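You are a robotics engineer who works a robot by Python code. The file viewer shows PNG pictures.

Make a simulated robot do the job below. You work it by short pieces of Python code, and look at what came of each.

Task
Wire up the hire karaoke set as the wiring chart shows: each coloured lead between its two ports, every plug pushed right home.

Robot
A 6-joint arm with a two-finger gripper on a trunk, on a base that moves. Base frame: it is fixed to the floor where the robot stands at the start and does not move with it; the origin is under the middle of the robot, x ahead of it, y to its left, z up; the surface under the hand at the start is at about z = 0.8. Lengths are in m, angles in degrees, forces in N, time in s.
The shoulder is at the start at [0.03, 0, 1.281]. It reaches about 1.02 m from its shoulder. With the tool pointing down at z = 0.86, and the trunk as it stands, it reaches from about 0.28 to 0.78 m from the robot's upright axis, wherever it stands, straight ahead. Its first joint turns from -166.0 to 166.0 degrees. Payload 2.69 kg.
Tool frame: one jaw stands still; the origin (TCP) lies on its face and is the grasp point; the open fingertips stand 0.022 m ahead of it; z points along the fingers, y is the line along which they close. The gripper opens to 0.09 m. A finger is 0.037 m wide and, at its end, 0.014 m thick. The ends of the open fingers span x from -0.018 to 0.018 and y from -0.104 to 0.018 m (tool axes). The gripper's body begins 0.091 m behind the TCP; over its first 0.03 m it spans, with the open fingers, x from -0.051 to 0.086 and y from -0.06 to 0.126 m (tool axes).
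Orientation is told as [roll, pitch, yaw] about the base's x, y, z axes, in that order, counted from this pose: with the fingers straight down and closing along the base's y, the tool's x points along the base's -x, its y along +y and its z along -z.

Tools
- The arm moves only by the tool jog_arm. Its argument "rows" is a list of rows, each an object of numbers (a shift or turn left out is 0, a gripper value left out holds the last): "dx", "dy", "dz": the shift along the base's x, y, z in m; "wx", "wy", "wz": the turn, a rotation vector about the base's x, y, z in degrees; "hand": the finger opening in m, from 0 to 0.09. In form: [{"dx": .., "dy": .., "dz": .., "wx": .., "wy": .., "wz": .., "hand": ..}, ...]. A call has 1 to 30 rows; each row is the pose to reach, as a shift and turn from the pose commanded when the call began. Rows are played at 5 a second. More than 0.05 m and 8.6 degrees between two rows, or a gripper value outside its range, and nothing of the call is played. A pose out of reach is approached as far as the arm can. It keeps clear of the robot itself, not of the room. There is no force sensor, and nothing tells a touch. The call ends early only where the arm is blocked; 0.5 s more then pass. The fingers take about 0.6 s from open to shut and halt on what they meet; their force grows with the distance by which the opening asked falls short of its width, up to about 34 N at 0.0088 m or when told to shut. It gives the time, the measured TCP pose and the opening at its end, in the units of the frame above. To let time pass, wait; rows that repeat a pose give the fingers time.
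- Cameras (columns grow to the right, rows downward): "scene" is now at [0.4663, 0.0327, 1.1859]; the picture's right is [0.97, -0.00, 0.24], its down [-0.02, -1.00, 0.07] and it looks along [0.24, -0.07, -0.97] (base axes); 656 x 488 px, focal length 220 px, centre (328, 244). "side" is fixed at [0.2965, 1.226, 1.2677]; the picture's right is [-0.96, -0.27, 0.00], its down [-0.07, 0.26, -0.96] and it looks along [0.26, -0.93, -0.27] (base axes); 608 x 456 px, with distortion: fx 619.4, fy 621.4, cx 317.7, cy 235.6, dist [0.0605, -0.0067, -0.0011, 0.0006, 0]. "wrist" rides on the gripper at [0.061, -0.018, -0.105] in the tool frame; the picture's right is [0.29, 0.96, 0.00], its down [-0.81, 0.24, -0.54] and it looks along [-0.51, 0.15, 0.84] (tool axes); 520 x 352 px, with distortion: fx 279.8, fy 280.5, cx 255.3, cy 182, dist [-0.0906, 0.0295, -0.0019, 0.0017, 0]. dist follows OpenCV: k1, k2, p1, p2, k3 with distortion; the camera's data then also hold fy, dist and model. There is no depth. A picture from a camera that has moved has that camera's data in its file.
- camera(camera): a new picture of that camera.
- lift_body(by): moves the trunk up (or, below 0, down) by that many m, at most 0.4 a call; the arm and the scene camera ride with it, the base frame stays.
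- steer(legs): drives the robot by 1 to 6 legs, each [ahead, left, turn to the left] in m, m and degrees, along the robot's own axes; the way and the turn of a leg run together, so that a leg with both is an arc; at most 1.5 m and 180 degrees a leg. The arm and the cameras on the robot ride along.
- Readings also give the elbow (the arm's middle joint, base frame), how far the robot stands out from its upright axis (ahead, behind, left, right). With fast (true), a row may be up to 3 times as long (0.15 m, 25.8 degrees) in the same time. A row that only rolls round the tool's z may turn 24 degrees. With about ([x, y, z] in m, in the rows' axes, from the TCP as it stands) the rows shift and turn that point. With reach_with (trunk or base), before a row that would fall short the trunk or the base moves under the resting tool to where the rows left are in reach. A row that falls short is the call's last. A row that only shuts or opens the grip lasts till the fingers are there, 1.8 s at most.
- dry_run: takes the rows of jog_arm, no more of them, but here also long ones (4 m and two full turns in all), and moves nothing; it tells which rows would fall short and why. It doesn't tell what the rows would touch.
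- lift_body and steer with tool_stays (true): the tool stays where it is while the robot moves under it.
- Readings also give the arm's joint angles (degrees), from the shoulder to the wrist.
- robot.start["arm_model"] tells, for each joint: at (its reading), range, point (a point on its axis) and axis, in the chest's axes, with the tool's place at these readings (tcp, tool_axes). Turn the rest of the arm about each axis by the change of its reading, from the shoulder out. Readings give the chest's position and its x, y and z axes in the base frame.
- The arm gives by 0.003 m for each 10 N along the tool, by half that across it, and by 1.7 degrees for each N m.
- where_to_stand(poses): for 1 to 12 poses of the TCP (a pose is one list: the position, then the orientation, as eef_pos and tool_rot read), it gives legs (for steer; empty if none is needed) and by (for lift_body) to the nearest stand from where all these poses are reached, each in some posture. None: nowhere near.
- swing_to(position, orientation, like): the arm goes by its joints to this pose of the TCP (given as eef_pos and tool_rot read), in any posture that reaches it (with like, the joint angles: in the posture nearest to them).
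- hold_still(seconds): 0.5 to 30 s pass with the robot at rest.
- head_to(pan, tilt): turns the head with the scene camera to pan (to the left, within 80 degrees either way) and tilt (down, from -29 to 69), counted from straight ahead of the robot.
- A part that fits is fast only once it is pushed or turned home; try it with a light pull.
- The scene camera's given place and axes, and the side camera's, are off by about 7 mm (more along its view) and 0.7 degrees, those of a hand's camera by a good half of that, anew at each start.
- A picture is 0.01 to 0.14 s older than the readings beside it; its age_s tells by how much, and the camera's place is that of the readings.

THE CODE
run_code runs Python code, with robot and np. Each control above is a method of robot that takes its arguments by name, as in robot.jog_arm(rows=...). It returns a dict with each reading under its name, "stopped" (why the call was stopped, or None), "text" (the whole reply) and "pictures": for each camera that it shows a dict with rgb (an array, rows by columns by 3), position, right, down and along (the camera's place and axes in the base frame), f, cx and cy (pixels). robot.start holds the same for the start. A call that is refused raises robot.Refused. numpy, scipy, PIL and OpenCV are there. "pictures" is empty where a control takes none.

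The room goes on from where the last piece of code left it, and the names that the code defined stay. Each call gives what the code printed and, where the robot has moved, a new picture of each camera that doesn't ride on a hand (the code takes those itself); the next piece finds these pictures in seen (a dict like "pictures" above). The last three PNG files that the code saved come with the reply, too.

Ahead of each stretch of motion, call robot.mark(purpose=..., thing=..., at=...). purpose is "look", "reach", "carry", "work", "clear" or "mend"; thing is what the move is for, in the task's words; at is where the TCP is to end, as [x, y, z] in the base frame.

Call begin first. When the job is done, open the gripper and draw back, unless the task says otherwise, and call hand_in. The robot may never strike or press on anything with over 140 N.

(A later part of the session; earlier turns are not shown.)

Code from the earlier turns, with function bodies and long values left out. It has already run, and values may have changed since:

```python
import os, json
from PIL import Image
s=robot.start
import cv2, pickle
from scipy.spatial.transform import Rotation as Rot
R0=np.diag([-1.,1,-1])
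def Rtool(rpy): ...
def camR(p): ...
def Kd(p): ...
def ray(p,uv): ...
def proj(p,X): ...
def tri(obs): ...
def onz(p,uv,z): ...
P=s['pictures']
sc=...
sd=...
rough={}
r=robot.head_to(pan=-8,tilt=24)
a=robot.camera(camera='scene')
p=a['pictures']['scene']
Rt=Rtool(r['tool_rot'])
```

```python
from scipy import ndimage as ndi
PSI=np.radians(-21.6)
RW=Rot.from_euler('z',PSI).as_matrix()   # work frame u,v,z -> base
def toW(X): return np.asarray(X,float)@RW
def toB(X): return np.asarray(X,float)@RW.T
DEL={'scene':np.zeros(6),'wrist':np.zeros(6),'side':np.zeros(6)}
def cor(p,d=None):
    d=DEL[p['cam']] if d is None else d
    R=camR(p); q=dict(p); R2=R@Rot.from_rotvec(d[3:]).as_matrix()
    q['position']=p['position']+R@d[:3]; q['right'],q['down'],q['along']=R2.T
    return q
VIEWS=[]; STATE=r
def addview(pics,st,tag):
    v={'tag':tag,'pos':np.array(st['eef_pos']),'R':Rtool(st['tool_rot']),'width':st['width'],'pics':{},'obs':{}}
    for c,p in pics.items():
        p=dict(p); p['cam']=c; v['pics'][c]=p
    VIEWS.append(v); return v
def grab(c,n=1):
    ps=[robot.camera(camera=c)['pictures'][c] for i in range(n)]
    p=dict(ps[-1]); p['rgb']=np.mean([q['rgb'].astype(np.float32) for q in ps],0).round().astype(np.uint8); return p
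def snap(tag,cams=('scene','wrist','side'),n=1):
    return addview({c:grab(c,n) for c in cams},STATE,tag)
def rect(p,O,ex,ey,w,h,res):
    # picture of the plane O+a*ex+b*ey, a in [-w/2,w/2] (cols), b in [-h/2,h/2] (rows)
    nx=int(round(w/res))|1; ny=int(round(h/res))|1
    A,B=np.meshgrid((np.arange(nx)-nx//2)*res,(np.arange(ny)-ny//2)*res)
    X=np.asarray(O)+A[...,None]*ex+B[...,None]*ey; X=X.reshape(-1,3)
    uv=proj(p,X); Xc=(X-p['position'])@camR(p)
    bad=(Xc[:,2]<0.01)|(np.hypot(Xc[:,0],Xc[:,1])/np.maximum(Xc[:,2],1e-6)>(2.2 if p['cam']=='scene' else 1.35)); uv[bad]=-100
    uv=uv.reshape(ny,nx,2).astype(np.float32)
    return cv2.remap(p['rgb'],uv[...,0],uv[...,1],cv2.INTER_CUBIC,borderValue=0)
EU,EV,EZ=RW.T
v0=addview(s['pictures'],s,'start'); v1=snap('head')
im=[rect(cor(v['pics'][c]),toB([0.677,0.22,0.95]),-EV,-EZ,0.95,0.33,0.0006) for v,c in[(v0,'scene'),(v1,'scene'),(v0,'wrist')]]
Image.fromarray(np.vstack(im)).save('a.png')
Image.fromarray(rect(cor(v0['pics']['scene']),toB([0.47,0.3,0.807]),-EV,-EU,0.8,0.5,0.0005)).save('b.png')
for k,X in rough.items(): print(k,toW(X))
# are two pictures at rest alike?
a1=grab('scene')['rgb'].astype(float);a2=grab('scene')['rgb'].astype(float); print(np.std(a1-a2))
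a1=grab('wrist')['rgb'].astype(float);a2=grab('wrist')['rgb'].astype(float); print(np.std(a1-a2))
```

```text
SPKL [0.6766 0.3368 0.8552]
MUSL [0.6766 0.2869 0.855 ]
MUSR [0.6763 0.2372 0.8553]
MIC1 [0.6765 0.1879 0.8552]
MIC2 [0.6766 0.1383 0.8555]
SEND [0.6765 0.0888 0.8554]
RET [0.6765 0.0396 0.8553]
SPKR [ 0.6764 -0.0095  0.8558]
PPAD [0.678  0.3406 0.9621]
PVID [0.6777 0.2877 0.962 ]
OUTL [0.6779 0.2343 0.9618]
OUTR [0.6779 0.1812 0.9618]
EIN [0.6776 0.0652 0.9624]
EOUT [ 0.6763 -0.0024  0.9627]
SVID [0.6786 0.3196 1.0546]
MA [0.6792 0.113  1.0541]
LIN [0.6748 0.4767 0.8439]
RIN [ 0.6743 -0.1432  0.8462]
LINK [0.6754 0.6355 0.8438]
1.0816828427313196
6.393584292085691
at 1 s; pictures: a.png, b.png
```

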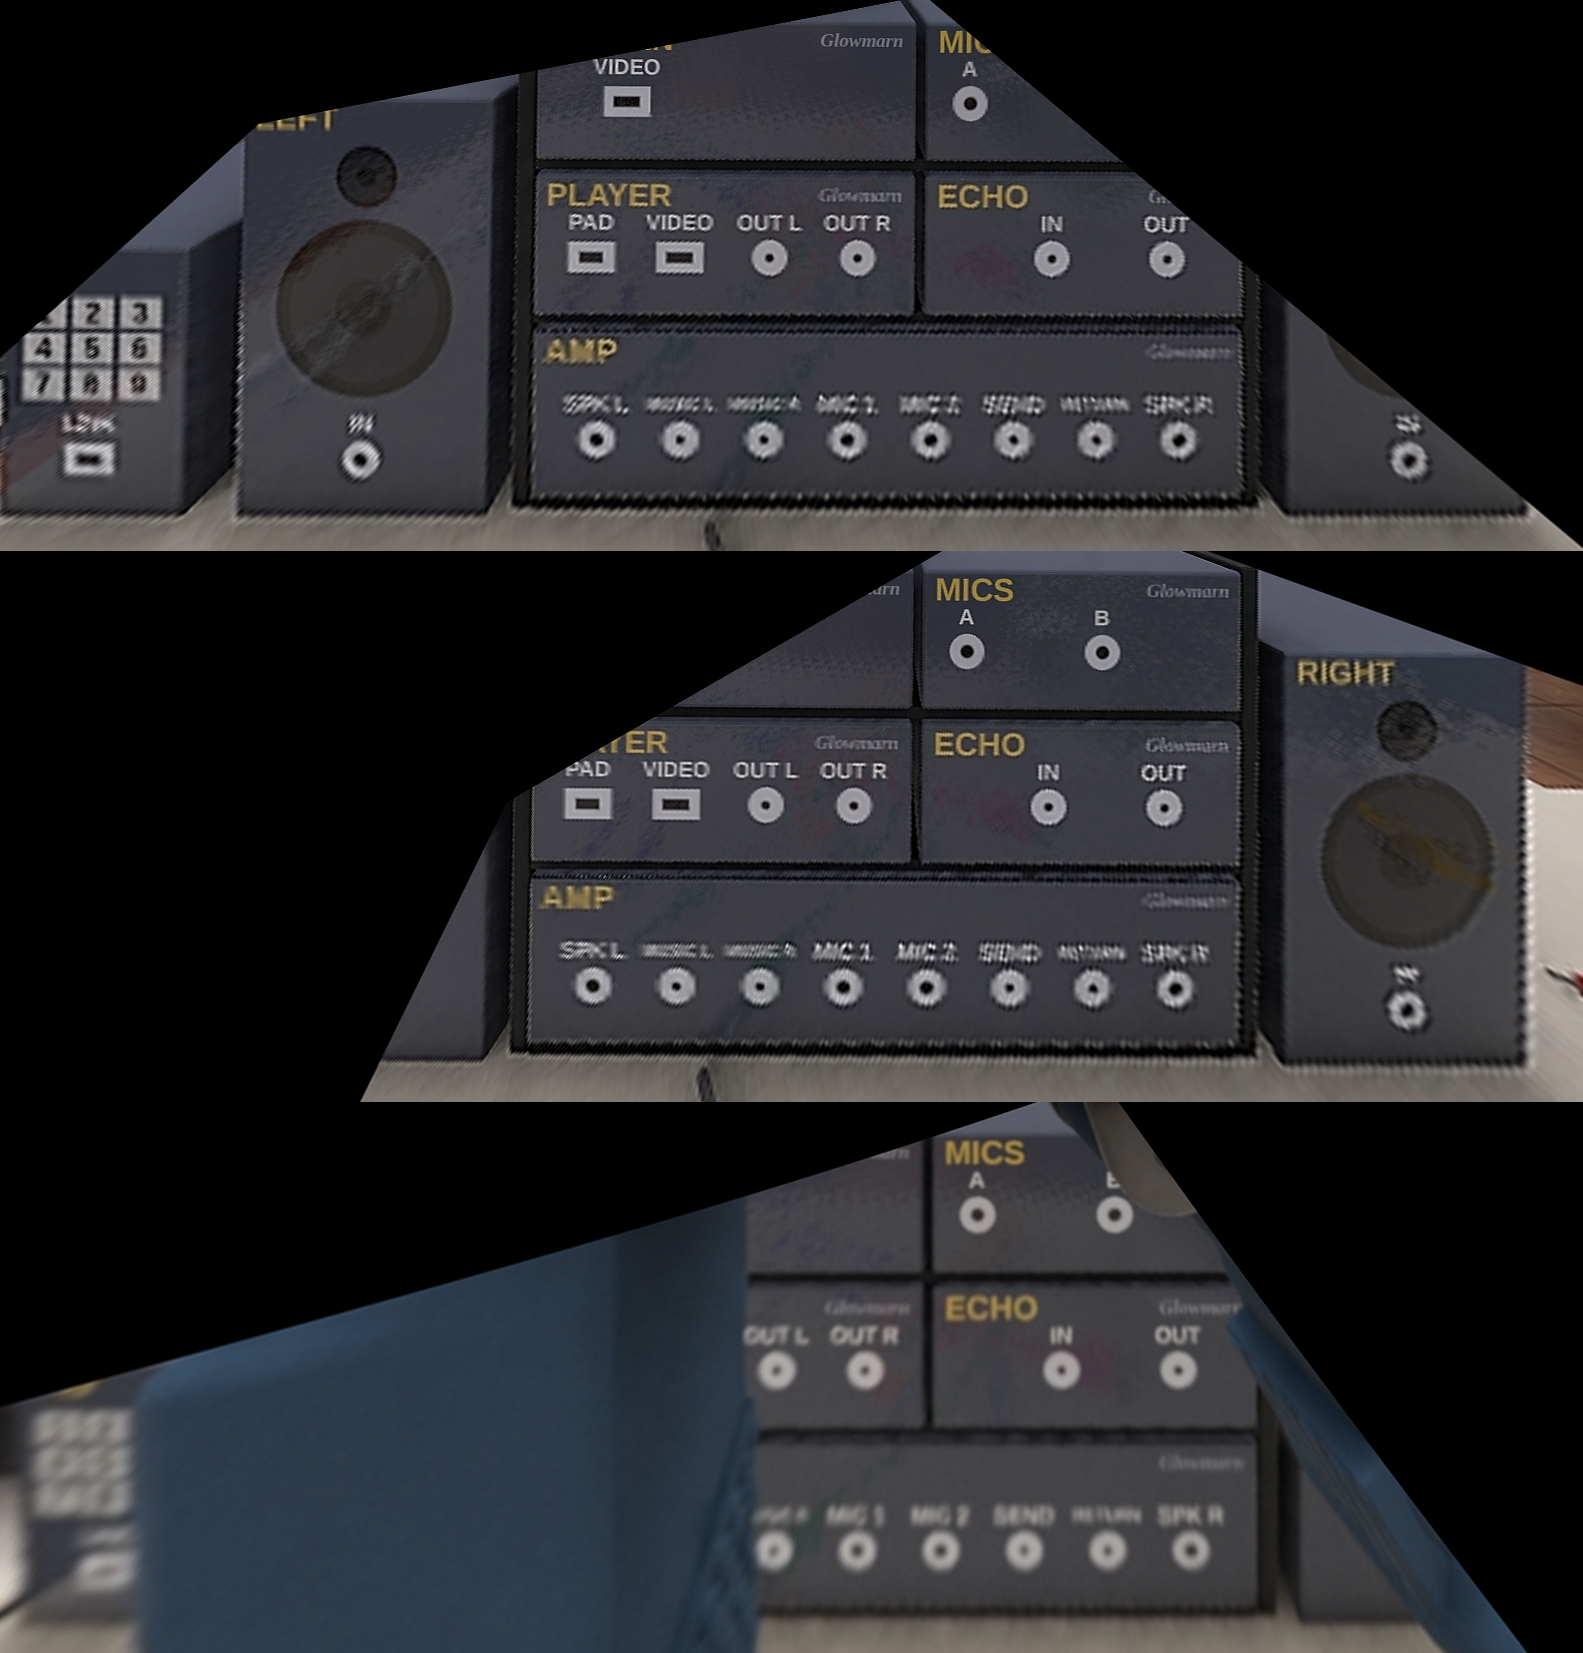

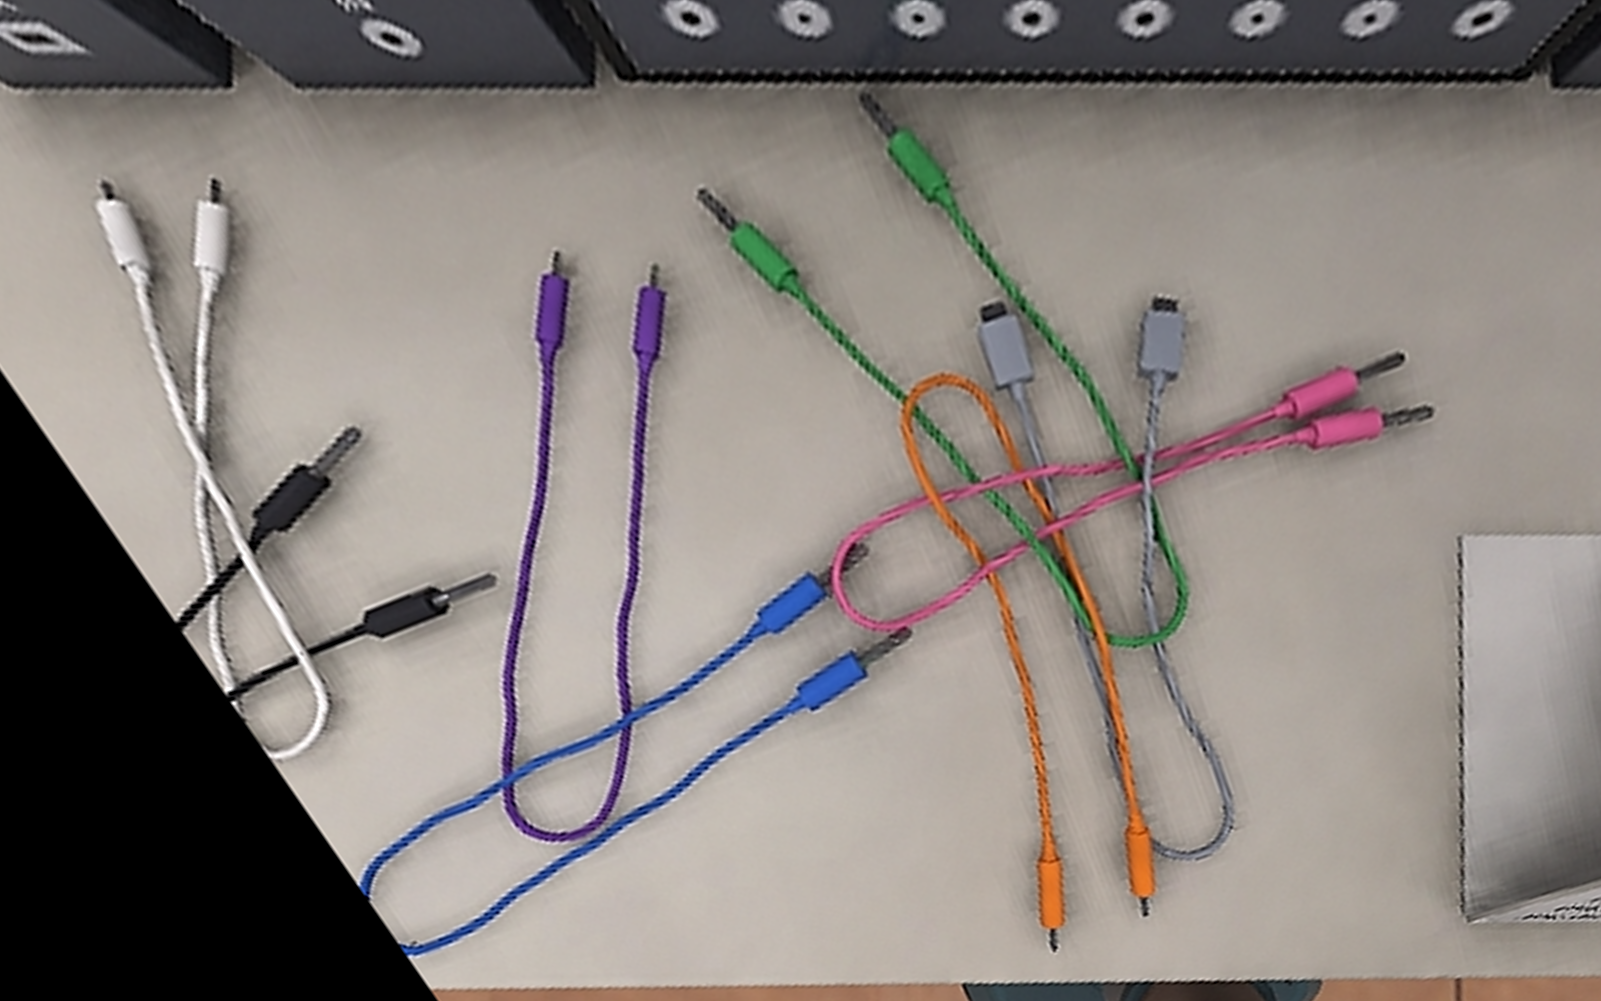

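```python
PORT={k:toW(X) for k,X in rough.items()}; PORT['MB']=np.array([0.679,0.031,1.054])
RECT={'PPAD':(0.0143,0.0095),'LINK':(0.0143,0.0095),'PVID':(0.0143,0.0095),'SVID':(0.0143,0.0095)}
def outline(k):
    if k in RECT:
        a,b=RECT[k]; t=np.linspace(-0.75,0.75,14)
        pts=np.r_[np.c_[t*a,0*t+b],np.c_[t*a,0*t-b],np.c_[0*t+a,t*b],np.c_[0*t-a,t*b]]
        n=np.r_[np.tile([0,1],(14,1)),np.tile([0,-1],(14,1)),np.tile([1,0],(14,1)),np.tile([-1,0],(14,1))].astype(float)
        return pts,n
    t=np.linspace(0,2*np.pi,56,endpoint=False); n=np.c_[np.cos(t),np.sin(t)]; return n*0.011,n
def findport(p,k,search=0.004,dbg=None):
    q=cor(p); O=toB(PORT[k]); uv=proj(q,O)[0]; H,W=p['rgb'].shape[:2]
    Xc=(O-q['position'])@camR(q)
    if Xc[2]<0.03 or not(4<uv[0]<W-4 and 4<uv[1]<H-4): return None
    if p['cam']!='scene' and np.hypot(*Xc[:2])/Xc[2]>1.3: return None
    res=0.0002; im=rect(q,O,-EV,-EZ,0.07,0.06,res).astype(np.float32); g=im.min(2); cy,cx=np.array(g.shape)//2
    pts,n=outline(k)
    # pixel size on the panel
    J=np.c_[proj(q,O-EV*0.001)[0]-uv,proj(q,O-EZ*0.001)[0]-uv]; sv=np.linalg.svd(J)[1]
    if sv[1]<0.17: return None
    g=cv2.GaussianBlur(g,(0,0),max(1.5,0.45/sv[1]/0.2))
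    def samp(P): return ndi.map_coordinates(g,[P[...,1]/res+cy,P[...,0]/res+cx],order=1,mode='nearest')
    sr=np.arange(-search,search+1e-9,0.0005); A,B=np.meshgrid(sr,sr); C=np.c_[A.ravel(),B.ravel()]
    sc_=np.clip(samp(C[:,None]+pts-n*0.002)-samp(C[:,None]+pts+n*0.002),-30,90).mean(1)
    c=C[sc_.argmax()]; off=0
    for it in range(3):
        t=np.arange(-0.003,0.00301,0.0001); pr=samp(c+pts[:,None]+n[:,None]*t[None,:,None])
        hi=pr[:,:12].mean(1); lo=pr[:,-12:].mean(1); con=hi-lo
        cm=np.percentile(con,75); him=np.percentile(hi,70)
        if cm<25: return None
        e=((pr-lo[:,None])/np.maximum(con,1)[:,None]).clip(0,1).sum(1)*0.0001-0.00305
        good=(con>0.72*cm)&(con<1.25*cm)&(abs(hi-him)<0.16*him)
        if good.sum()<20: return None
        M=np.c_[n,np.ones(len(n))]; w=good*1.
        for j in range(5):
            Mw=np.r_[M*w[:,None],[[0,0,1.5]]]; x=np.linalg.lstsq(Mw,np.r_[e*w,0],rcond=None)[0]; rr=e-M@x
            w=good/np.sqrt(1+(rr/0.0003)**4)
        c=c+x[:2]; off=x[2]
    fr=(w>0.6).mean(); N=(n*w[:,None]).T@(n*w[:,None])
    if fr<0.4 or np.linalg.eigvalsh(N)[0]<5: return None
    X=O-EV*c[0]-EZ*c[1]
    return dict(uv=proj(q,X)[0],fr=fr,off=off,c=c,sv=sv,rms=np.sqrt(np.mean(rr[w>0.6]**2)))
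DONE=set()
def detect(v,search=0.004,verbose=False):
    v['obs']={}
    for c,p in v['pics'].items():
        for k in PORT:
            if k in DONE: continue
            o=findport(p,k,search)
            if o is not None and o['fr']>0.55: 
                v['obs'][(c,k)]=o
                if verbose: print(c,k,(o['c']*1e3).round(1),'fr %.2f off %.2f rms %.2f'%(o['fr'],o['off']*1e3,o['rms']*1e3),o['sv'].round(2))
detect(v0,0.012,True); detect(v1,0.008,True)
```

```text
scene SPKL [0.2 2.8] fr 0.96 off -0.25 rms 0.10 [0.61 0.35]
scene MUSL [0.6 2.9] fr 0.93 off -0.20 rms 0.11 [0.59 0.36]
scene MUSR [1.1 2.7] fr 0.88 off -0.29 rms 0.13 [0.57 0.38]
scene MIC1 [1.6 3. ] fr 0.71 off -0.33 rms 0.11 [0.57 0.38]
scene MIC2 [1.9 3.4] fr 0.73 off -0.31 rms 0.12 [0.59 0.37]
scene SEND [1.7 3.2] fr 0.91 off -0.30 rms 0.14 [0.62 0.36]
scene RET [2.  3.1] fr 1.00 off -0.31 rms 0.11 [0.65 0.34]
scene SPKR [2.2 3.6] fr 1.00 off -0.30 rms 0.10 [0.7  0.32]
scene PPAD [0.1 1.9] fr 1.00 off -0.21 rms 0.09 [0.93 0.58]
scene PVID [0.5 1.8] fr 1.00 off -0.16 rms 0.17 [0.86 0.63]
scene OUTL [1.1 2. ] fr 1.00 off -0.35 rms 0.10 [0.8  0.69]
scene OUTR [1.  2.2] fr 1.00 off -0.38 rms 0.10 [0.8 0.7]
scene EIN [1.8 2.9] fr 1.00 off -0.46 rms 0.12 [0.98 0.59]
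scene EOUT [2.4 2.4] fr 1.00 off -0.52 rms 0.09 [1.11 0.53]
scene SVID [0.3 1.1] fr 1.00 off -0.24 rms 0.09 [1.72 0.98]
scene MA [1.  2.2] fr 1.00 off -0.42 rms 0.11 [1.72 1.05]
scene LIN [0.8 1.2] fr 0.96 off -0.27 rms 0.07 [0.68 0.28]
scene RIN [3.5 3.1] fr 0.95 off -0.34 rms 0.13 [0.81 0.26]
scene LINK [-3.1  1.8] fr 1.00 off -0.01 rms 0.08 [0.82 0.23]
wrist MUSR [7.1 8.1] fr 0.98 off -0.03 rms 0.08 [0.56 0.32]
wrist MIC1 [7.9 8.6] fr 0.96 off -0.01 rms 0.08 [0.58 0.35]
wrist MIC2 [8.1 8.9] fr 1.00 off -0.02 rms 0.09 [0.61 0.37]
wrist SEND [8.7 8.6] fr 1.00 off -0.07 rms 0.06 [0.63 0.39]
wrist RET [9.5 8.4] fr 1.00 off -0.07 rms 0.06 [0.67 0.4 ]
wrist SPKR [10.   8.6] fr 1.00 off -0.03 rms 0.07 [0.72 0.4 ]
wrist OUTL [5.  8.4] fr 1.00 off -0.05 rms 0.06 [0.69 0.47]
wrist OUTR [5.1 8.4] fr 1.00 off -0.07 rms 0.06 [0.71 0.52]
wrist EIN [7.4 8.5] fr 1.00 off -0.10 rms 0.04 [0.81 0.6 ]
wrist EOUT [9.7 7.5] fr 1.00 off -0.15 rms 0.08 [0.92 0.62]
wrist MA [4.3 7.9] fr 1.00 off -0.14 rms 0.09 [0.94 0.89]
wrist MB [5.2 7.5] fr 1.00 off -0.13 rms 0.06 [1.16 0.92]
side SPKL [-1.1 -1.1] fr 1.00 off -0.23 rms 0.10 [0.48 0.31]
side MUSL [-1.9 -1.4] fr 1.00 off -0.23 rms 0.09 [0.46 0.29]
side MUSR [-2.4 -1.5] fr 1.00 off -0.22 rms 0.07 [0.45 0.28]
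side MIC1 [-2.1 -1.5] fr 1.00 off -0.19 rms 0.08 [0.44 0.26]
side MIC2 [-2.6 -1.4] fr 1.00 off -0.14 rms 0.10 [0.43 0.25]
side SEND [-3.4 -1.6] fr 1.00 off -0.20 rms 0.08 [0.41 0.24]
side RET [-3.3 -1.9] fr 1.00 off -0.18 rms 0.08 [0.4  0.22]
side SPKR [-3.6 -1.6] fr 1.00 off -0.18 rms 0.10 [0.4  0.21]
side PPAD [-0.1 -0.9] fr 0.96 off -0.13 rms 0.11 [0.49 0.32]
side PVID [-0.9 -1.2] fr 1.00 off -0.14 rms 0.09 [0.47 0.3 ]
side OUTL [-0.6 -1.4] fr 1.00 off -0.24 rms 0.08 [0.46 0.29]
side OUTR [-1.3 -1.4] fr 1.00 off -0.25 rms 0.07 [0.45 0.27]
side EIN [-2.1 -1.1] fr 1.00 off -0.16 rms 0.05 [0.42 0.24]
side EOUT [-3.  -1.4] fr 1.00 off -0.26 rms 0.07 [0.41 0.22]
side SVID [ 0.2 -0.6] fr 1.00 off -0.16 rms 0.06 [0.49 0.33]
side MA [-1.  -1.4] fr 1.00 off -0.22 rms 0.06 [0.44 0.26]
side LIN [-1.1 -0.9] fr 0.98 off -0.37 rms 0.09 [0.52 0.36]
side RIN [-4. -1.] fr 0.84 off -0.17 rms 0.07 [0.37 0.19]
side LINK [ 0.  -0.1] fr 1.00 off -0.25 rms 0.11 [0.59 0.44]
side MB [-1.9 -1.7] fr 0.95 off -0.22 rms 0.12 [0.42 0.24]
scene SPKL [-1.8 -0.1] fr 0.95 off -0.28 rms 0.11 [1.03 0.4 ]
scene MUSL [-1.6  0.2] fr 0.91 off -0.25 rms 0.12 [0.88 0.4 ]
scene MUSR [-1.1  0.2] fr 0.82 off -0.30 rms 0.11 [0.77 0.4 ]
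scene MIC1 [-0.6  0.8] fr 0.82 off -0.33 rms 0.12 [0.68 0.39]
scene MIC2 [-0.6  1.4] fr 0.71 off -0.35 rms 0.08 [0.61 0.38]
scene SEND [-0.5  1.5] fr 0.86 off -0.29 rms 0.12 [0.57 0.36]
scene RET [0.  1.7] fr 0.95 off -0.30 rms 0.11 [0.54 0.34]
scene SPKR [0.4 2.3] fr 1.00 off -0.31 rms 0.08 [0.53 0.31]
scene PPAD [-2.1 -0.8] fr 1.00 off -0.24 rms 0.09 [1.87 0.7 ]
scene PVID [-1.8 -0.7] fr 1.00 off -0.20 rms 0.13 [1.48 0.7 ]
scene OUTL [-1.3 -0.3] fr 1.00 off -0.36 rms 0.09 [1.19 0.69]
scene OUTR [-1.4  0.1] fr 1.00 off -0.40 rms 0.07 [0.97 0.69]
scene EIN [-0.3  1.2] fr 1.00 off -0.43 rms 0.09 [0.73 0.61]
scene EOUT [0.8 0.9] fr 1.00 off -0.44 rms 0.12 [0.72 0.5 ]
scene MA [-1.3  0.2] fr 1.00 off -0.41 rms 0.09 [1.36 1.08]
scene RIN [2.8 2.6] fr 0.91 off -0.24 rms 0.13 [0.5  0.23]
scene MB [-1.4  0.7] fr 1.00 off -0.41 rms 0.08 [1.19 0.85]
wrist MUSR [7.4 8.1] fr 0.95 off -0.02 rms 0.07 [0.56 0.32]
wrist MIC1 [7.9 8.4] fr 0.95 off -0.01 rms 0.07 [0.58 0.35]
wrist MIC2 [8.2 8.7] fr 1.00 off -0.03 rms 0.08 [0.61 0.37]
wrist SEND [8.6 8.5] fr 1.00 off -0.07 rms 0.06 [0.63 0.39]
wrist RET [9.1 8.2] fr 1.00 off -0.07 rms 0.06 [0.67 0.4 ]
wrist SPKR [9.7 8.5] fr 1.00 off -0.04 rms 0.07 [0.72 0.4 ]
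wrist OUTL [5.  8.3] fr 1.00 off -0.06 rms 0.06 [0.69 0.47]
wrist OUTR [5.3 8.3] fr 1.00 off -0.06 rms 0.08 [0.72 0.52]
wrist EIN [7.4 8.5] fr 1.00 off -0.10 rms 0.06 [0.81 0.6 ]
wrist EOUT [9.6 7.5] fr 1.00 off -0.16 rms 0.07 [0.92 0.62]
wrist MA [4.3 7.9] fr 1.00 off -0.15 rms 0.07 [0.94 0.89]
wrist MB [5.2 7.6] fr 1.00 off -0.12 rms 0.08 [1.16 0.92]
side SPKL [-1.1 -1. ] fr 1.00 off -0.23 rms 0.09 [0.48 0.31]
side MUSL [-1.9 -1.4] fr 1.00 off -0.23 rms 0.09 [0.46 0.29]
side MUSR [-2.4 -1.5] fr 1.00 off -0.22 rms 0.07 [0.45 0.28]
side MIC1 [-2.3 -1.5] fr 1.00 off -0.19 rms 0.08 [0.44 0.26]
side MIC2 [-2.6 -1.4] fr 0.98 off -0.14 rms 0.10 [0.43 0.25]
side SEND [-3.4 -1.6] fr 1.00 off -0.20 rms 0.08 [0.41 0.24]
side RET [-3.4 -1.9] fr 1.00 off -0.18 rms 0.08 [0.4  0.22]
side SPKR [-3.7 -1.6] fr 1.00 off -0.17 rms 0.10 [0.4  0.21]
side PPAD [-0.1 -0.9] fr 0.96 off -0.13 rms 0.10 [0.49 0.32]
side PVID [-0.9 -1.2] fr 1.00 off -0.14 rms 0.10 [0.47 0.3 ]
side OUTL [-0.6 -1.4] fr 1.00 off -0.25 rms 0.08 [0.46 0.29]
side OUTR [-1.3 -1.4] fr 1.00 off -0.25 rms 0.08 [0.45 0.27]
side EIN [-2.1 -1.1] fr 1.00 off -0.16 rms 0.05 [0.42 0.24]
side EOUT [-3.  -1.4] fr 1.00 off -0.26 rms 0.07 [0.41 0.22]
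side SVID [ 0.2 -0.6] fr 1.00 off -0.16 rms 0.06 [0.49 0.33]
side MA [-1.  -1.4] fr 1.00 off -0.22 rms 0.06 [0.44 0.26]
side LIN [-1.1 -0.9] fr 1.00 off -0.38 rms 0.10 [0.52 0.36]
side RIN [-4. -1.] fr 0.86 off -0.17 rms 0.06 [0.37 0.19]
side LINK [ 0.1 -0.1] fr 1.00 off -0.25 rms 0.11 [0.59 0.44]
side MB [-1.9 -1.6] fr 0.95 off -0.22 rms 0.11 [0.42 0.24]
at 1 s; pictures: none, as the robot has not moved
```

```python
from scipy.spatial.transform import Slerp
from scipy.sparse import lil_matrix
MAIN=[k for k in PORT if k not in('LIN','RIN','LINK')]
PLANE=np.array([0.677,0.0])
def viewcam(v,c,d=None,e=None):
    q=cor(v['pics'][c],d); e=v.get('e',np.zeros(6)) if e is None else e
    if c=='side': return q
    Rr=Rot.from_rotvec(e[3:]).as_matrix(); q['position']=v['pos']+e[:3]+Rr@(q['position']-v['pos'])
    for a_ in('right','down','along'): q[a_]=Rr@q[a_]
    return q
EXTRA=[]  # callables giving more residuals
def BA(verbose=True,sp=0.0003,sr=0.04):
    global PLANE
    keys=list(PORT); vs=[v for v in VIEWS if v['obs']]; cams=['scene','wrist','side']
    groups=[]; sideseen=False
    for i,v in enumerate(vs):
        for c in cams:
            if c=='side' and sideseen: continue
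            ks=[k for (cc,k) in v['obs'] if cc==c]
            if ks:
                if c=='side': sideseen=True
                sig=np.array([(0.12+0.12*v['obs'][(c,k)]['sv'][0])/v['obs'][(c,k)]['fr']**2 for k in ks])
                groups.append((i,c,np.array([keys.index(k) for k in ks]),np.array([v['obs'][(c,k)]['uv'] for k in ks]),sig))
    n0=18+3*len(keys)+2
    x0=np.r_[np.concatenate([DEL[c] for c in cams]),np.concatenate([PORT[k] for k in keys]),PLANE,np.concatenate([v.get('e',np.zeros(6)) for v in vs])]
    pri=np.r_[[.005,.005,.008],[np.radians(.6)]*3,[.003,.003,.005],[np.radians(.4)]*3,[.005,.005,.008],[np.radians(.6)]*3]
    mi=[keys.index(k) for k in MAIN]; se=np.r_[[sp]*3,[np.radians(sr)]*3]
    def gres(x,g):
        i,c,ki,uv,sig=g; Pp=x[18:n0-2].reshape(-1,3); j=cams.index(c)
        q=viewcam(vs[i],c,x[6*j:6*j+6],x[n0+6*i:n0+6*i+6]); return ((proj(q,toB(Pp[ki]))-uv)/sig[:,None]).ravel()
    def pres(x):
        Pp=x[18:n0-2].reshape(-1,3)
        out=[x[:18]/pri,(x[n0:].reshape(-1,6)/se).ravel(),(Pp[mi,0]-x[n0-2]-x[n0-1]*(Pp[mi,1]-0.17))/0.0003]
        for f_ in EXTRA: out.append(f_(x[:6],x[6:12]))
        return np.concatenate(out)
    x=x0.copy(); h=1e-6
    for it in range(4):
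        Hh=np.zeros((len(x),len(x))); gg=np.zeros(len(x)); allr=[]
        for g in groups:
            i,c,ki,uv,sig=g; j=cams.index(c); r0=gres(x,g); allr.append(r0); J=np.zeros((len(r0),len(x)))
            for col in list(range(6*j,6*j+6))+list(range(n0+6*i,n0+6*i+6)):
                x1=x.copy(); x1[col]+=h; J[:,col]=(gres(x1,g)-r0)/h
            for a_ in range(3):
                x1=x.copy(); x1[18+3*ki+a_]+=h; d=((gres(x1,g)-r0)/h).reshape(-1,2)
                for m_,kk in enumerate(ki): J[2*m_:2*m_+2,18+3*kk+a_]=d[m_]
            w=1/(1+(r0/(2.0 if it>0 else 10))**2); cols=np.flatnonzero(abs(J).sum(0)); Jc=J[:,cols]
            Hh[np.ix_(cols,cols)]+=Jc.T@(Jc*w[:,None]); gg[cols]+=Jc.T@(w*r0)
        r0=pres(x); J=np.zeros((len(r0),len(x)))
        for col in range(n0):
            x1=x.copy(); x1[col]+=h; J[:,col]=(pres(x1)-r0)/h
        for col in range(n0,len(x)): J[18+col-n0,col]=1/se[(col-n0)%6]
        Hh+=J.T@J+np.eye(len(x))*1e2; gg+=J.T@r0
        x=x-np.linalg.solve(Hh,gg)
    sd_=np.sqrt(np.diag(np.linalg.inv(Hh)))
    for j,c in enumerate(cams): DEL[c]=x[6*j:6*j+6].copy()
    for i,k in enumerate(keys): PORT[k]=x[18+3*i:21+3*i].copy()
    PLANE=x[n0-2:n0].copy()
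    for i,v in enumerate(vs): v['e']=x[n0+6*i:n0+6*i+6].copy()
    if verbose:
        for j,c in enumerate(cams): print(c,'mm',(DEL[c][:3]*1e3).round(1),'+-',(sd_[6*j:6*j+3]*1e3).round(1),'deg',np.degrees(DEL[c][3:]).round(2),'+-',np.degrees(sd_[6*j+3:6*j+6]).round(2))
        print('plane',PLANE,'MIC1',PORT['MIC1'],'+-',sd_[18+3*keys.index('MIC1'):][:3]*1e3)
        for g,r_ in list(zip(groups,allr))[-6:]: print(' ',vs[g[0]]['tag'],g[1],len(g[2]),'rms %.2f'%np.sqrt(np.mean(r_**2)),'e',(vs[g[0]]['e'][:3]*1e3).round(2),np.degrees(vs[g[0]]['e'][3:]).round(2))
BA()
def Rg(yawW,tilt):
    # yawW: heading of the plug in the work frame (deg); tilt: fingers lean ahead
    a=np.radians(yawW)+PSI; d=np.array([np.cos(a),np.sin(a),0]); t=np.radians(tilt)
    z=d*np.sin(t)-EZ*np.cos(t); x=-(d*np.cos(t)+EZ*np.sin(t)); return np.stack([x,np.cross(z,x),z],1)
def meas(): return np.array(STATE['eef_pos']),Rtool(STATE['tool_rot'])
CUR=list(meas()); HAND=0.09
def mkrow(p,R,h=None):
    d=p-CUR[0]; w=Rot.from_matrix(R@CUR[1].T).as_rotvec(degrees=True)
    row=dict(dx=float(d[0]),dy=float(d[1]),dz=float(d[2]),wx=float(w[0]),wy=float(w[1]),wz=float(w[2]))
    if h is not None: row['hand']=float(h)
    return row
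def plan(wps,vmax=0.04,wmax=7.5,blend=0.03,ramp=2.0):
    # wps: (pos,R[,hand]); rounded corners, eased ends
    pts=[(CUR[0],CUR[1],HAND)]
    for w in wps: pts.append((np.array(w[0],float),w[1],w[2] if len(w)>2 and w[2] is not None else pts[-1][2]))
    Ps=[];Qs=[];Hs=[]
    for (p0,Ra,h0),(p1,Rb,h1) in zip(pts[:-1],pts[1:]):
        rv=Rot.from_matrix(Rb@Ra.T).as_rotvec(); L=max(np.linalg.norm(p1-p0),np.degrees(np.linalg.norm(rv))*vmax/wmax,1e-4)
        n=max(2,int(L/0.0005)); t=np.arange(n)/n
        Ps.append(p0+t[:,None]*(p1-p0)); Qs.append((Rot.from_rotvec(t[:,None]*rv)*Rot.from_matrix(Ra)).as_quat()); Hs.append(h0+t*(h1-h0))
    Ps=np.r_[np.vstack(Ps),[pts[-1][0]]]; Qs=np.r_[np.vstack(Qs),[Rot.from_matrix(pts[-1][1]).as_quat()]]; Hs=np.r_[np.concatenate(Hs),pts[-1][2]]
    for i in range(1,len(Qs)):
        if Qs[i]@Qs[i-1]<0: Qs[i]*=-1
    m=min(int(blend/0.0005),len(Ps)//2-1)
    if m>1 and len(wps)>1:
        def sm(A):
            B=np.r_[2*A[0]-A[m:0:-1],A,2*A[-1]-A[-2:-m-2:-1]]; return ndi.uniform_filter1d(B,2*m+1,axis=0)[m:-m]
        Ps=sm(Ps); Qs=sm(Qs)
    Rs=Rot.from_quat(Qs)
    ds=np.maximum(np.linalg.norm(np.diff(Ps,axis=0),axis=1)/vmax,np.degrees((Rs[1:]*Rs[:-1].inv()).magnitude())/wmax)+1e-9
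    S=np.r_[0,np.cumsum(ds)]; n=max(1,int(np.ceil(S[-1])))
    while True:
        k=np.arange(n)+0.5; sp_=np.minimum(1,np.minimum(k,n-k)/ramp)
        if sp_.sum()>=S[-1]-1e-6: break
        n+=1
    si=np.cumsum(sp_)/sp_.sum()*S[-1]; idx=np.interp(si,S,np.arange(len(S)))
    out=[]
    for f_ in idx:
        i=int(round(f_)); out.append((np.array([np.interp(f_,np.arange(len(S)),Ps[:,j]) for j in range(3)]),Rs[i].as_matrix(),Hs[i]))
    out[-1]=(pts[-1][0],pts[-1][1],pts[-1][2]); return out
def play(path,sync=True,**kw):
    global STATE,CUR,HAND
    nch=int(np.ceil(len(path)/30)); 
    for ch in np.array_split(np.arange(len(path)),nch):
        rows=[]; hl=HAND
        for i in ch:
            p,R,h=path[i]
            if abs(h-hl)>=0.004 or (i==ch[-1] and abs(h-hl)>1e-6) or abs(h-path[-1][2])<1e-6 and abs(h-hl)>1e-6: 
                if abs(h-path[-1][2])<0.004: h=path[-1][2]
                rows.append(mkrow(p,R,h)); hl=h
            else: rows.append(mkrow(p,R))
        STATE=robot.jog_arm(rows=rows,**kw); CUR=[path[ch[-1]][0].copy(),path[ch[-1]][1].copy()]; HAND=hl
        if STATE['stopped']: print('STOPPED',STATE['text']); CUR=list(meas()); return False
    p,R=meas(); print('t %.1f W'%STATE['clock'],toW(p),'err mm',(toW(p-CUR[0])*1e3).round(1),'deg',toW(Rot.from_matrix(R@CUR[1].T).as_rotvec(degrees=True)).round(1),'width',STATE['width'],'j',STATE['joint angles'])
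    if sync: CUR=[p,R]
    return True
def go(wps,sync=True,kw={},**k): return play(plan(wps,**k),sync,**kw)
def dry(wps):
    r=robot.dry_run(rows=[mkrow(np.array(w[0]),w[1]) for w in wps]); print(r['text']); return r
def mark(purpose,thing,at): robot.mark(purpose=purpose,thing=thing,at=[round(float(x),4) for x in at])
R1=Rg(45,22)
dry([(toB([0.545,0.29,0.95]),R1),(toB([0.585,0.32,0.827]),R1),(toB([0.55,0.1,0.95]),Rg(0,22)),(toB([0.6,-0.136,0.865]),Rg(0,22)),(toB([0.65,-0.136,0.865]),Rg(0,22))])
print(len(plan([(toB([0.545,0.29,0.95]),R1,0.032)])))
```

```text
scene mm [-2.6 -5.9  6.8] +- [2.4 1.3 1. ] deg [-0.63  0.31 -0.17] +- [0.22 0.15 0.09]
wrist mm [2.8 3.9 3.2] +- [2.  2.1 1.1] deg [-0.05  0.36 -0.29] +- [0.19 0.2  0.14]
side mm [ 0.4  1.5 -1.9] +- [3.6 4.  7.4] deg [-0.27  0.03 -0.25] +- [0.17 0.13 0.16]
plane [ 0.6767 -0.0076] MIC1 [0.6765 0.1882 0.8474] +- [3.3499 2.068  2.7678]
  start scene 19 rms 0.14 e [ 0.05 -0.    0.  ] [ 0. -0. -0.]
  start wrist 12 rms 0.21 e [ 0.05 -0.    0.  ] [ 0. -0. -0.]
  start side 20 rms 0.14 e [ 0.05 -0.    0.  ] [ 0. -0. -0.]
  head scene 17 rms 0.14 e [-0.05 -0.    0.  ] [-0.  0.  0.]
  head wrist 12 rms 0.18 e [-0.05 -0.    0.  ] [-0.  0.  0.]
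would fall short: row 3, 4 (row 3: joint 4 at its end (1 is at the shoulder); short by 0.145 m and 26.0 degrees; another posture of the arm reaches the last pose; with reach_with the robot looks for a place from which the rows are in reach)
10
at 1 s; pictures: scene, side
```

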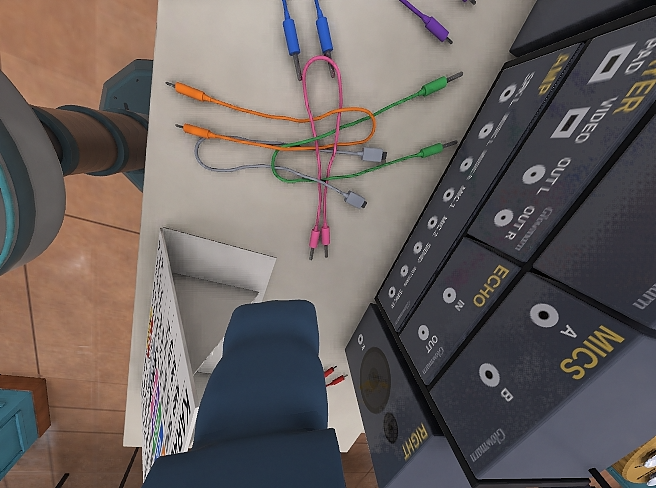

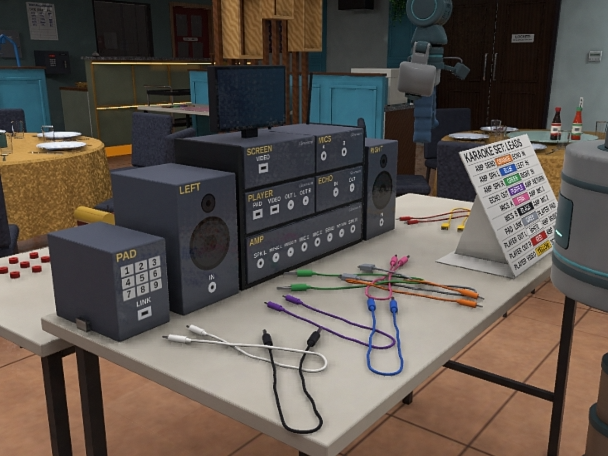

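```python
AM=s['arm_model']; JI=[0,1,3,4,5,6]
AT=np.array(AM['at']); AP=np.array(AM['point']); AX=np.array(AM['axis']); RNG=np.array(AM['range'])[JI]
TC=np.array(AM['tcp']); TA=np.array(AM['tool_axes']).T
U_,_,V_=np.linalg.svd(TA); TA=U_@V_
def fk(q,ch):
    R=np.eye(3); t=np.zeros(3); ax=[];pt=[]
    for qi,j in zip(q,JI):
        a_=AX[j]/np.linalg.norm(AX[j]); ax.append(R@a_); pt.append(R@AP[j]+t)
        Rj=Rot.from_rotvec(a_*np.radians(qi-AT[j])).as_matrix(); t=t+R@(AP[j]-Rj@AP[j]); R=R@Rj
    cp,cR=ch
    return cp+cR@(R@TC+t),cR@R@TA,np.array(ax)@cR.T,np.array(pt)@cR.T+cp
def chest(): return np.array(STATE['chest position']),np.array(STATE['chest axes']).T
def qnow(): return np.array(STATE['joint angles'])[JI]
def ik(p,R,q0,ch):
    q=np.array(q0,float)
    for it in range(60):
        pp,RR,ax,pt=fk(q,ch); e=np.r_[p-pp,0.3*Rot.from_matrix(R@RR.T).as_rotvec()]
        if np.linalg.norm(e)<2e-5: break
        J=np.r_[np.cross(ax,pp-pt).T,0.3*ax.T]; dq=J.T@np.linalg.solve(J@J.T+1e-5*np.eye(6),e)
        dq=np.degrees(dq); q+=dq*min(1,10/abs(dq).max())
    return q,np.linalg.norm(e)
def check(path,ch=None,q=None,verbose=True):
    ch=chest() if ch is None else ch; q=qnow() if q is None else q; Q=[q]; em=0
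    for p,R,h in path:
        q,e=ik(p,R,q,ch); Q.append(q); em=max(em,e)
    Q=np.array(Q); ok=em<1e-3 and (Q>RNG[:,0]+1).all() and (Q<RNG[:,1]-1).all()
    if verbose or not ok: print('OK' if ok else 'BAD','rows',len(path),'err %.4f'%em,'min',Q.min(0).round(),'max',Q.max(0).round(),'step',abs(np.diff(Q,axis=0)).max(0).round())
    return ok,Q
print(fk(qnow(),chest())[0],STATE['eef_pos'])
cp,cR=chest()
tests={'RIN':([0.65,-0.136,0.86],0),'RINpre':([0.58,-0.136,0.86],0),'SPKR':([0.65,0,0.87],0),'MIC1':([0.65,0.195,0.87],0),'SPKL':([0.65,0.344,0.87],0),'LIN':([0.65,0.484,0.86],0),'OUTR':([0.65,0.19,0.98],0),'MB':([0.65,0.04,1.07],0),'SVID':([0.65,0.327,1.07],0),
'gr1':([0.585,0.32,0.82],45),'pink':([0.5,0.04,0.82],-75),'or':([0.28,0.17,0.82],-178),'blue':([0.38,0.29,0.82],-62),'purple':([0.55,0.42,0.82],0),'black':([0.47,0.56,0.82],-45),'black1':([0.41,0.5,0.82],-70),'red':([0.68,-0.33,0.82],20),'white':([0.6,0.6,0.82],0),'LINK':([0.65,0.643,0.86],0),'yel':([0.56,-0.35,0.82],100),'mid':([0.5,0.1,0.95],0)}
for dz in (0,-0.2,-0.3,-0.35):
    print('trunk',dz)
    for k,(w,y) in tests.items():
        b=toB(w); q,e=ik(b,Rg(y,22),[-np.degrees(np.arctan2(b[1],b[0])),40,100,0,35,-np.clip(y-21-np.degrees(np.arctan2(b[1],b[0])),-200,200)],(cp+[0,0,dz],cR)); print('  ',k,q.round(),'%.3f'%e)
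```

```text
[ 0.4386 -0.0741  1.1205] [0.4431, -0.0758, 1.1202]
trunk 0
   RIN [  37.   65.   94.   95.    6. -109.] 0.000
   RINpre [  39.   61.  107.  146.   12. -163.] 0.000
   SPKR [23. 62. 99. -8. -4.  6.] 0.000
   MIC1 [  3.  64.  93. -75.   7.  93.] 0.000
   SPKL [-10.  70.  78. -41.  18.  69.] 0.000
   LIN [-20.  82.  50. -26.  34.  61.] 0.000
   OUTR [  3.  51.  99. -37.  11.  54.] 0.000
   MB [ 19.  39. 106.  -5.  14.   7.] 0.000
   SVID [ -9.  48.  87. -24.  28.  50.] 0.000
   gr1 [  -5.   70.   91.  108.    7. -125.] 0.000
   pink [  7.  66. 108. -77.  23. 165.] 0.000
   or [ -4.  65. 122.  33.  16. 170.] 0.000
   blue [-27.  66. 106. -55.  25. 164.] 0.000
   purple [-22.  73.  82. -60.  17.  99.] 0.000
   black [-37.  89.  41. -25.  58. 118.] 0.000
   black1 [-37.  81.  61. -21.  55. 143.] 0.000
   red [ 55.  82.  58.  35.  32. -82.] 0.000
   white [-29.  97.  21. -22.  48.  63.] 0.014
   LINK [-28.  94.  20. -18.  52.  58.] 0.066
   yel [  61.   87.   46.   16.   65. -148.] 0.000
   mid [   9.   45.  129. -163.   16.  175.] 0.000
trunk -0.2
   RIN [ 37.  42. 102.  21.  16. -34.] 0.000
   RINpre [ 39.  36. 115.  38.  11. -54.] 0.000
   SPKR [ 23.  39. 106.   2.  13.  -3.] 0.000
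   MIC1 [  3.  42. 100. -22.  19.  38.] 0.000
   SPKL [-10.  49.  85. -24.  30.  51.] 0.000
   LIN [-20.  61.  61. -21.  43.  55.] 0.000
   OUTR [  3.  32.  97. -13.  31.  29.] 0.000
   MB [19. 22. 97. -2. 38.  4.] 0.000
   SVID [ -9.  34.  78. -15.  49.  38.] 0.000
   gr1 [ -5.  46. 102.  31.  13. -48.] 0.000
   pink [  7.  39. 119. -47.  31. 132.] 0.000
   or [ -4.  34. 134.  15.  34. 189.] 0.000
   blue [-27.  40. 117. -35.  37. 142.] 0.000
   purple [-22.  50.  92. -36.  26.  74.] 0.000
   black [-37.  65.  58. -24.  64. 115.] 0.000
   black1 [-37.  58.  73. -19.  64. 139.] 0.000
   red [ 55.  59.  71.  28.  40. -73.] 0.000
   white [-29.  75.  38. -21.  54.  61.] 0.000
   LINK [-28.  80.  20. -17.  65.  55.] 0.041
   yel [  61.   64.   62.   15.   72. -146.] 0.000
   mid [  9.  16. 130. -21.  13.  33.] 0.000
trunk -0.3
   RIN [ 37.  32. 100.  13.  27. -26.] 0.000
   RINpre [ 39.  25. 113.  18.  22. -33.] 0.000
   SPKR [ 23.  29. 104.   1.  25.  -2.] 0.000
   MIC1 [  3.  33.  97. -14.  30.  30.] 0.000
   SPKL [-10.  41.  83. -18.  39.  44.] 0.000
   LIN [-20.  54.  58. -18.  52.  51.] 0.000
   OUTR [  3.  25.  91. -10.  43.  24.] 0.000
   MB [19. 18. 88. -1. 52.  4.] 0.000
   SVID [ -9.  31.  67. -12.  63.  34.] 0.000
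   gr1 [ -5.  36. 101.  18.  23. -34.] 0.000
   pink [  7.  27. 118. -35.  40. 118.] 0.000
   or [ -4.  19. 133.  11.  49. 194.] 0.000
   blue [-27.  28. 117. -28.  48. 132.] 0.000
   purple [-22.  40.  92. -27.  34.  64.] 0.000
   black [-37.  58.  57. -23.  72. 112.] 0.000
   black1 [-37.  50.  73. -18.  72. 136.] 0.000
   red [ 55.  51.  70.  24.  47. -68.] 0.000
   white [-29.  67.  38. -19.  62.  58.] 0.000
   LINK [-28.  74.  20. -16.  72.  52.] 0.047
   yel [  61.   56.   61.   14.   80. -144.] 0.000
   mid [  9.   6. 124. -10.  29.  21.] 0.000
trunk -0.35
   RIN [ 37.  28.  98.  11.  33. -23.] 0.000
   RINpre [ 39.  20. 111.  14.  29. -29.] 0.000
   SPKR [ 23.  25. 101.   1.  32.  -2.] 0.000
   MIC1 [  3.  29.  95. -12.  36.  27.] 0.000
   SPKL [-10.  38.  80. -16.  45.  42.] 0.000
   LIN [-20.  52.  55. -17.  58.  49.] 0.000
   OUTR [ 3. 23. 86. -9. 50. 23.] 0.000
   MB [19. 17. 81. -1. 60.  3.] 0.000
   SVID [ -9.  31.  59. -12.  70.  33.] 0.000
   gr1 [ -5.  31. 100.  14.  29. -30.] 0.000
   pink [  7.  21. 117. -31.  46. 112.] 0.000
   or [ -4.  12. 131.  10.  57. 196.] 0.000
   blue [-27.  22. 115. -26.  54. 128.] 0.000
   purple [-22.  36.  90. -24.  39.  60.] 0.000
   black [-37.  55.  55. -22.  76. 110.] 0.000
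   black1 [-37.  47.  71. -18.  77. 135.] 0.000
   red [ 55.  48.  69.  22.  52. -65.] 0.000
   white [-29.  66.  34. -18.  67.  56.] 0.000
   LINK [-28.  70.  20. -16.  75.  51.] 0.054
   yel [  61.   53.   59.   14.   85. -143.] 0.000
   mid [  9.   2. 120.  -8.  37.  18.] 0.000
at 1 s; pictures: none, as the robot has not moved
```

```python
mark("reach","green lead's plug",STATE['eef_pos'])
STATE=robot.lift_body(by=-0.3,tool_stays=True); print(STATE['text'])
CUR=list(meas())
v=snap('low',n=2); detect(v); BA()
p=grab('side',12)
Image.fromarray(p['rgb']).crop((450,125,600,290)).resize((1200,1320),Image.BICUBIC).save('chart.png')
```

```text
clock: 6.2
eef_pos: [0.443, -0.0749, 1.1207]
tool_rot: [0.0, 0.1, 0.0]
width: 0.0899
joint angles: [10.3, 0.2, 0.0, 100.2, 0.0, 79.6, -10.3]
elbow: [0.0704, -0.0049, 1.3909]
trunk travel left (down, up): [-0.05, 0.49]
robot x, y, heading: [0.0007, 0.0009, 0.1]
stands out: [0.499, 0.27, 0.27, 0.27]
chest position: [0.0022, -0.0005, 0.9825]
chest axes: [[1.0, 0.0, -0.0019], [0.0, 1.0, 0.0002], [0.0019, -0.0002, 1.0]]
head pan, tilt: [-8.0, 23.9]
scene mm [-2.8 -6.   6.9] +- [2.4 1.2 1. ] deg [-0.62  0.31 -0.15] +- [0.22 0.14 0.08]
wrist mm [2.9 3.9 3.2] +- [1.9 2.1 1.1] deg [-0.04  0.38 -0.26] +- [0.18 0.2  0.13]
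side mm [ 0.2  1.5 -1.9] +- [3.5 4.  7.3] deg [-0.27  0.05 -0.24] +- [0.17 0.13 0.16]
plane [ 0.6765 -0.0071] MIC1 [0.6763 0.1882 0.8475] +- [3.3131 2.0333 2.7476]
  start wrist 12 rms 0.18 e [0.08 0.   0.05] [ 0.   -0.01 -0.  ]
  start side 20 rms 0.15 e [0.08 0.   0.05] [ 0.   -0.01 -0.  ]
  head scene 17 rms 0.15 e [-0.02  0.01  0.03] [-0. -0.  0.]
  head wrist 12 rms 0.24 e [-0.02  0.01  0.03] [-0. -0.  0.]
  low scene 17 rms 0.15 e [-0.05 -0.02 -0.08] [ 0.    0.01 -0.  ]
  low wrist 12 rms 0.19 e [-0.05 -0.02 -0.08] [ 0.    0.01 -0.  ]
at 6 s; pictures: scene, side, chart.png
```

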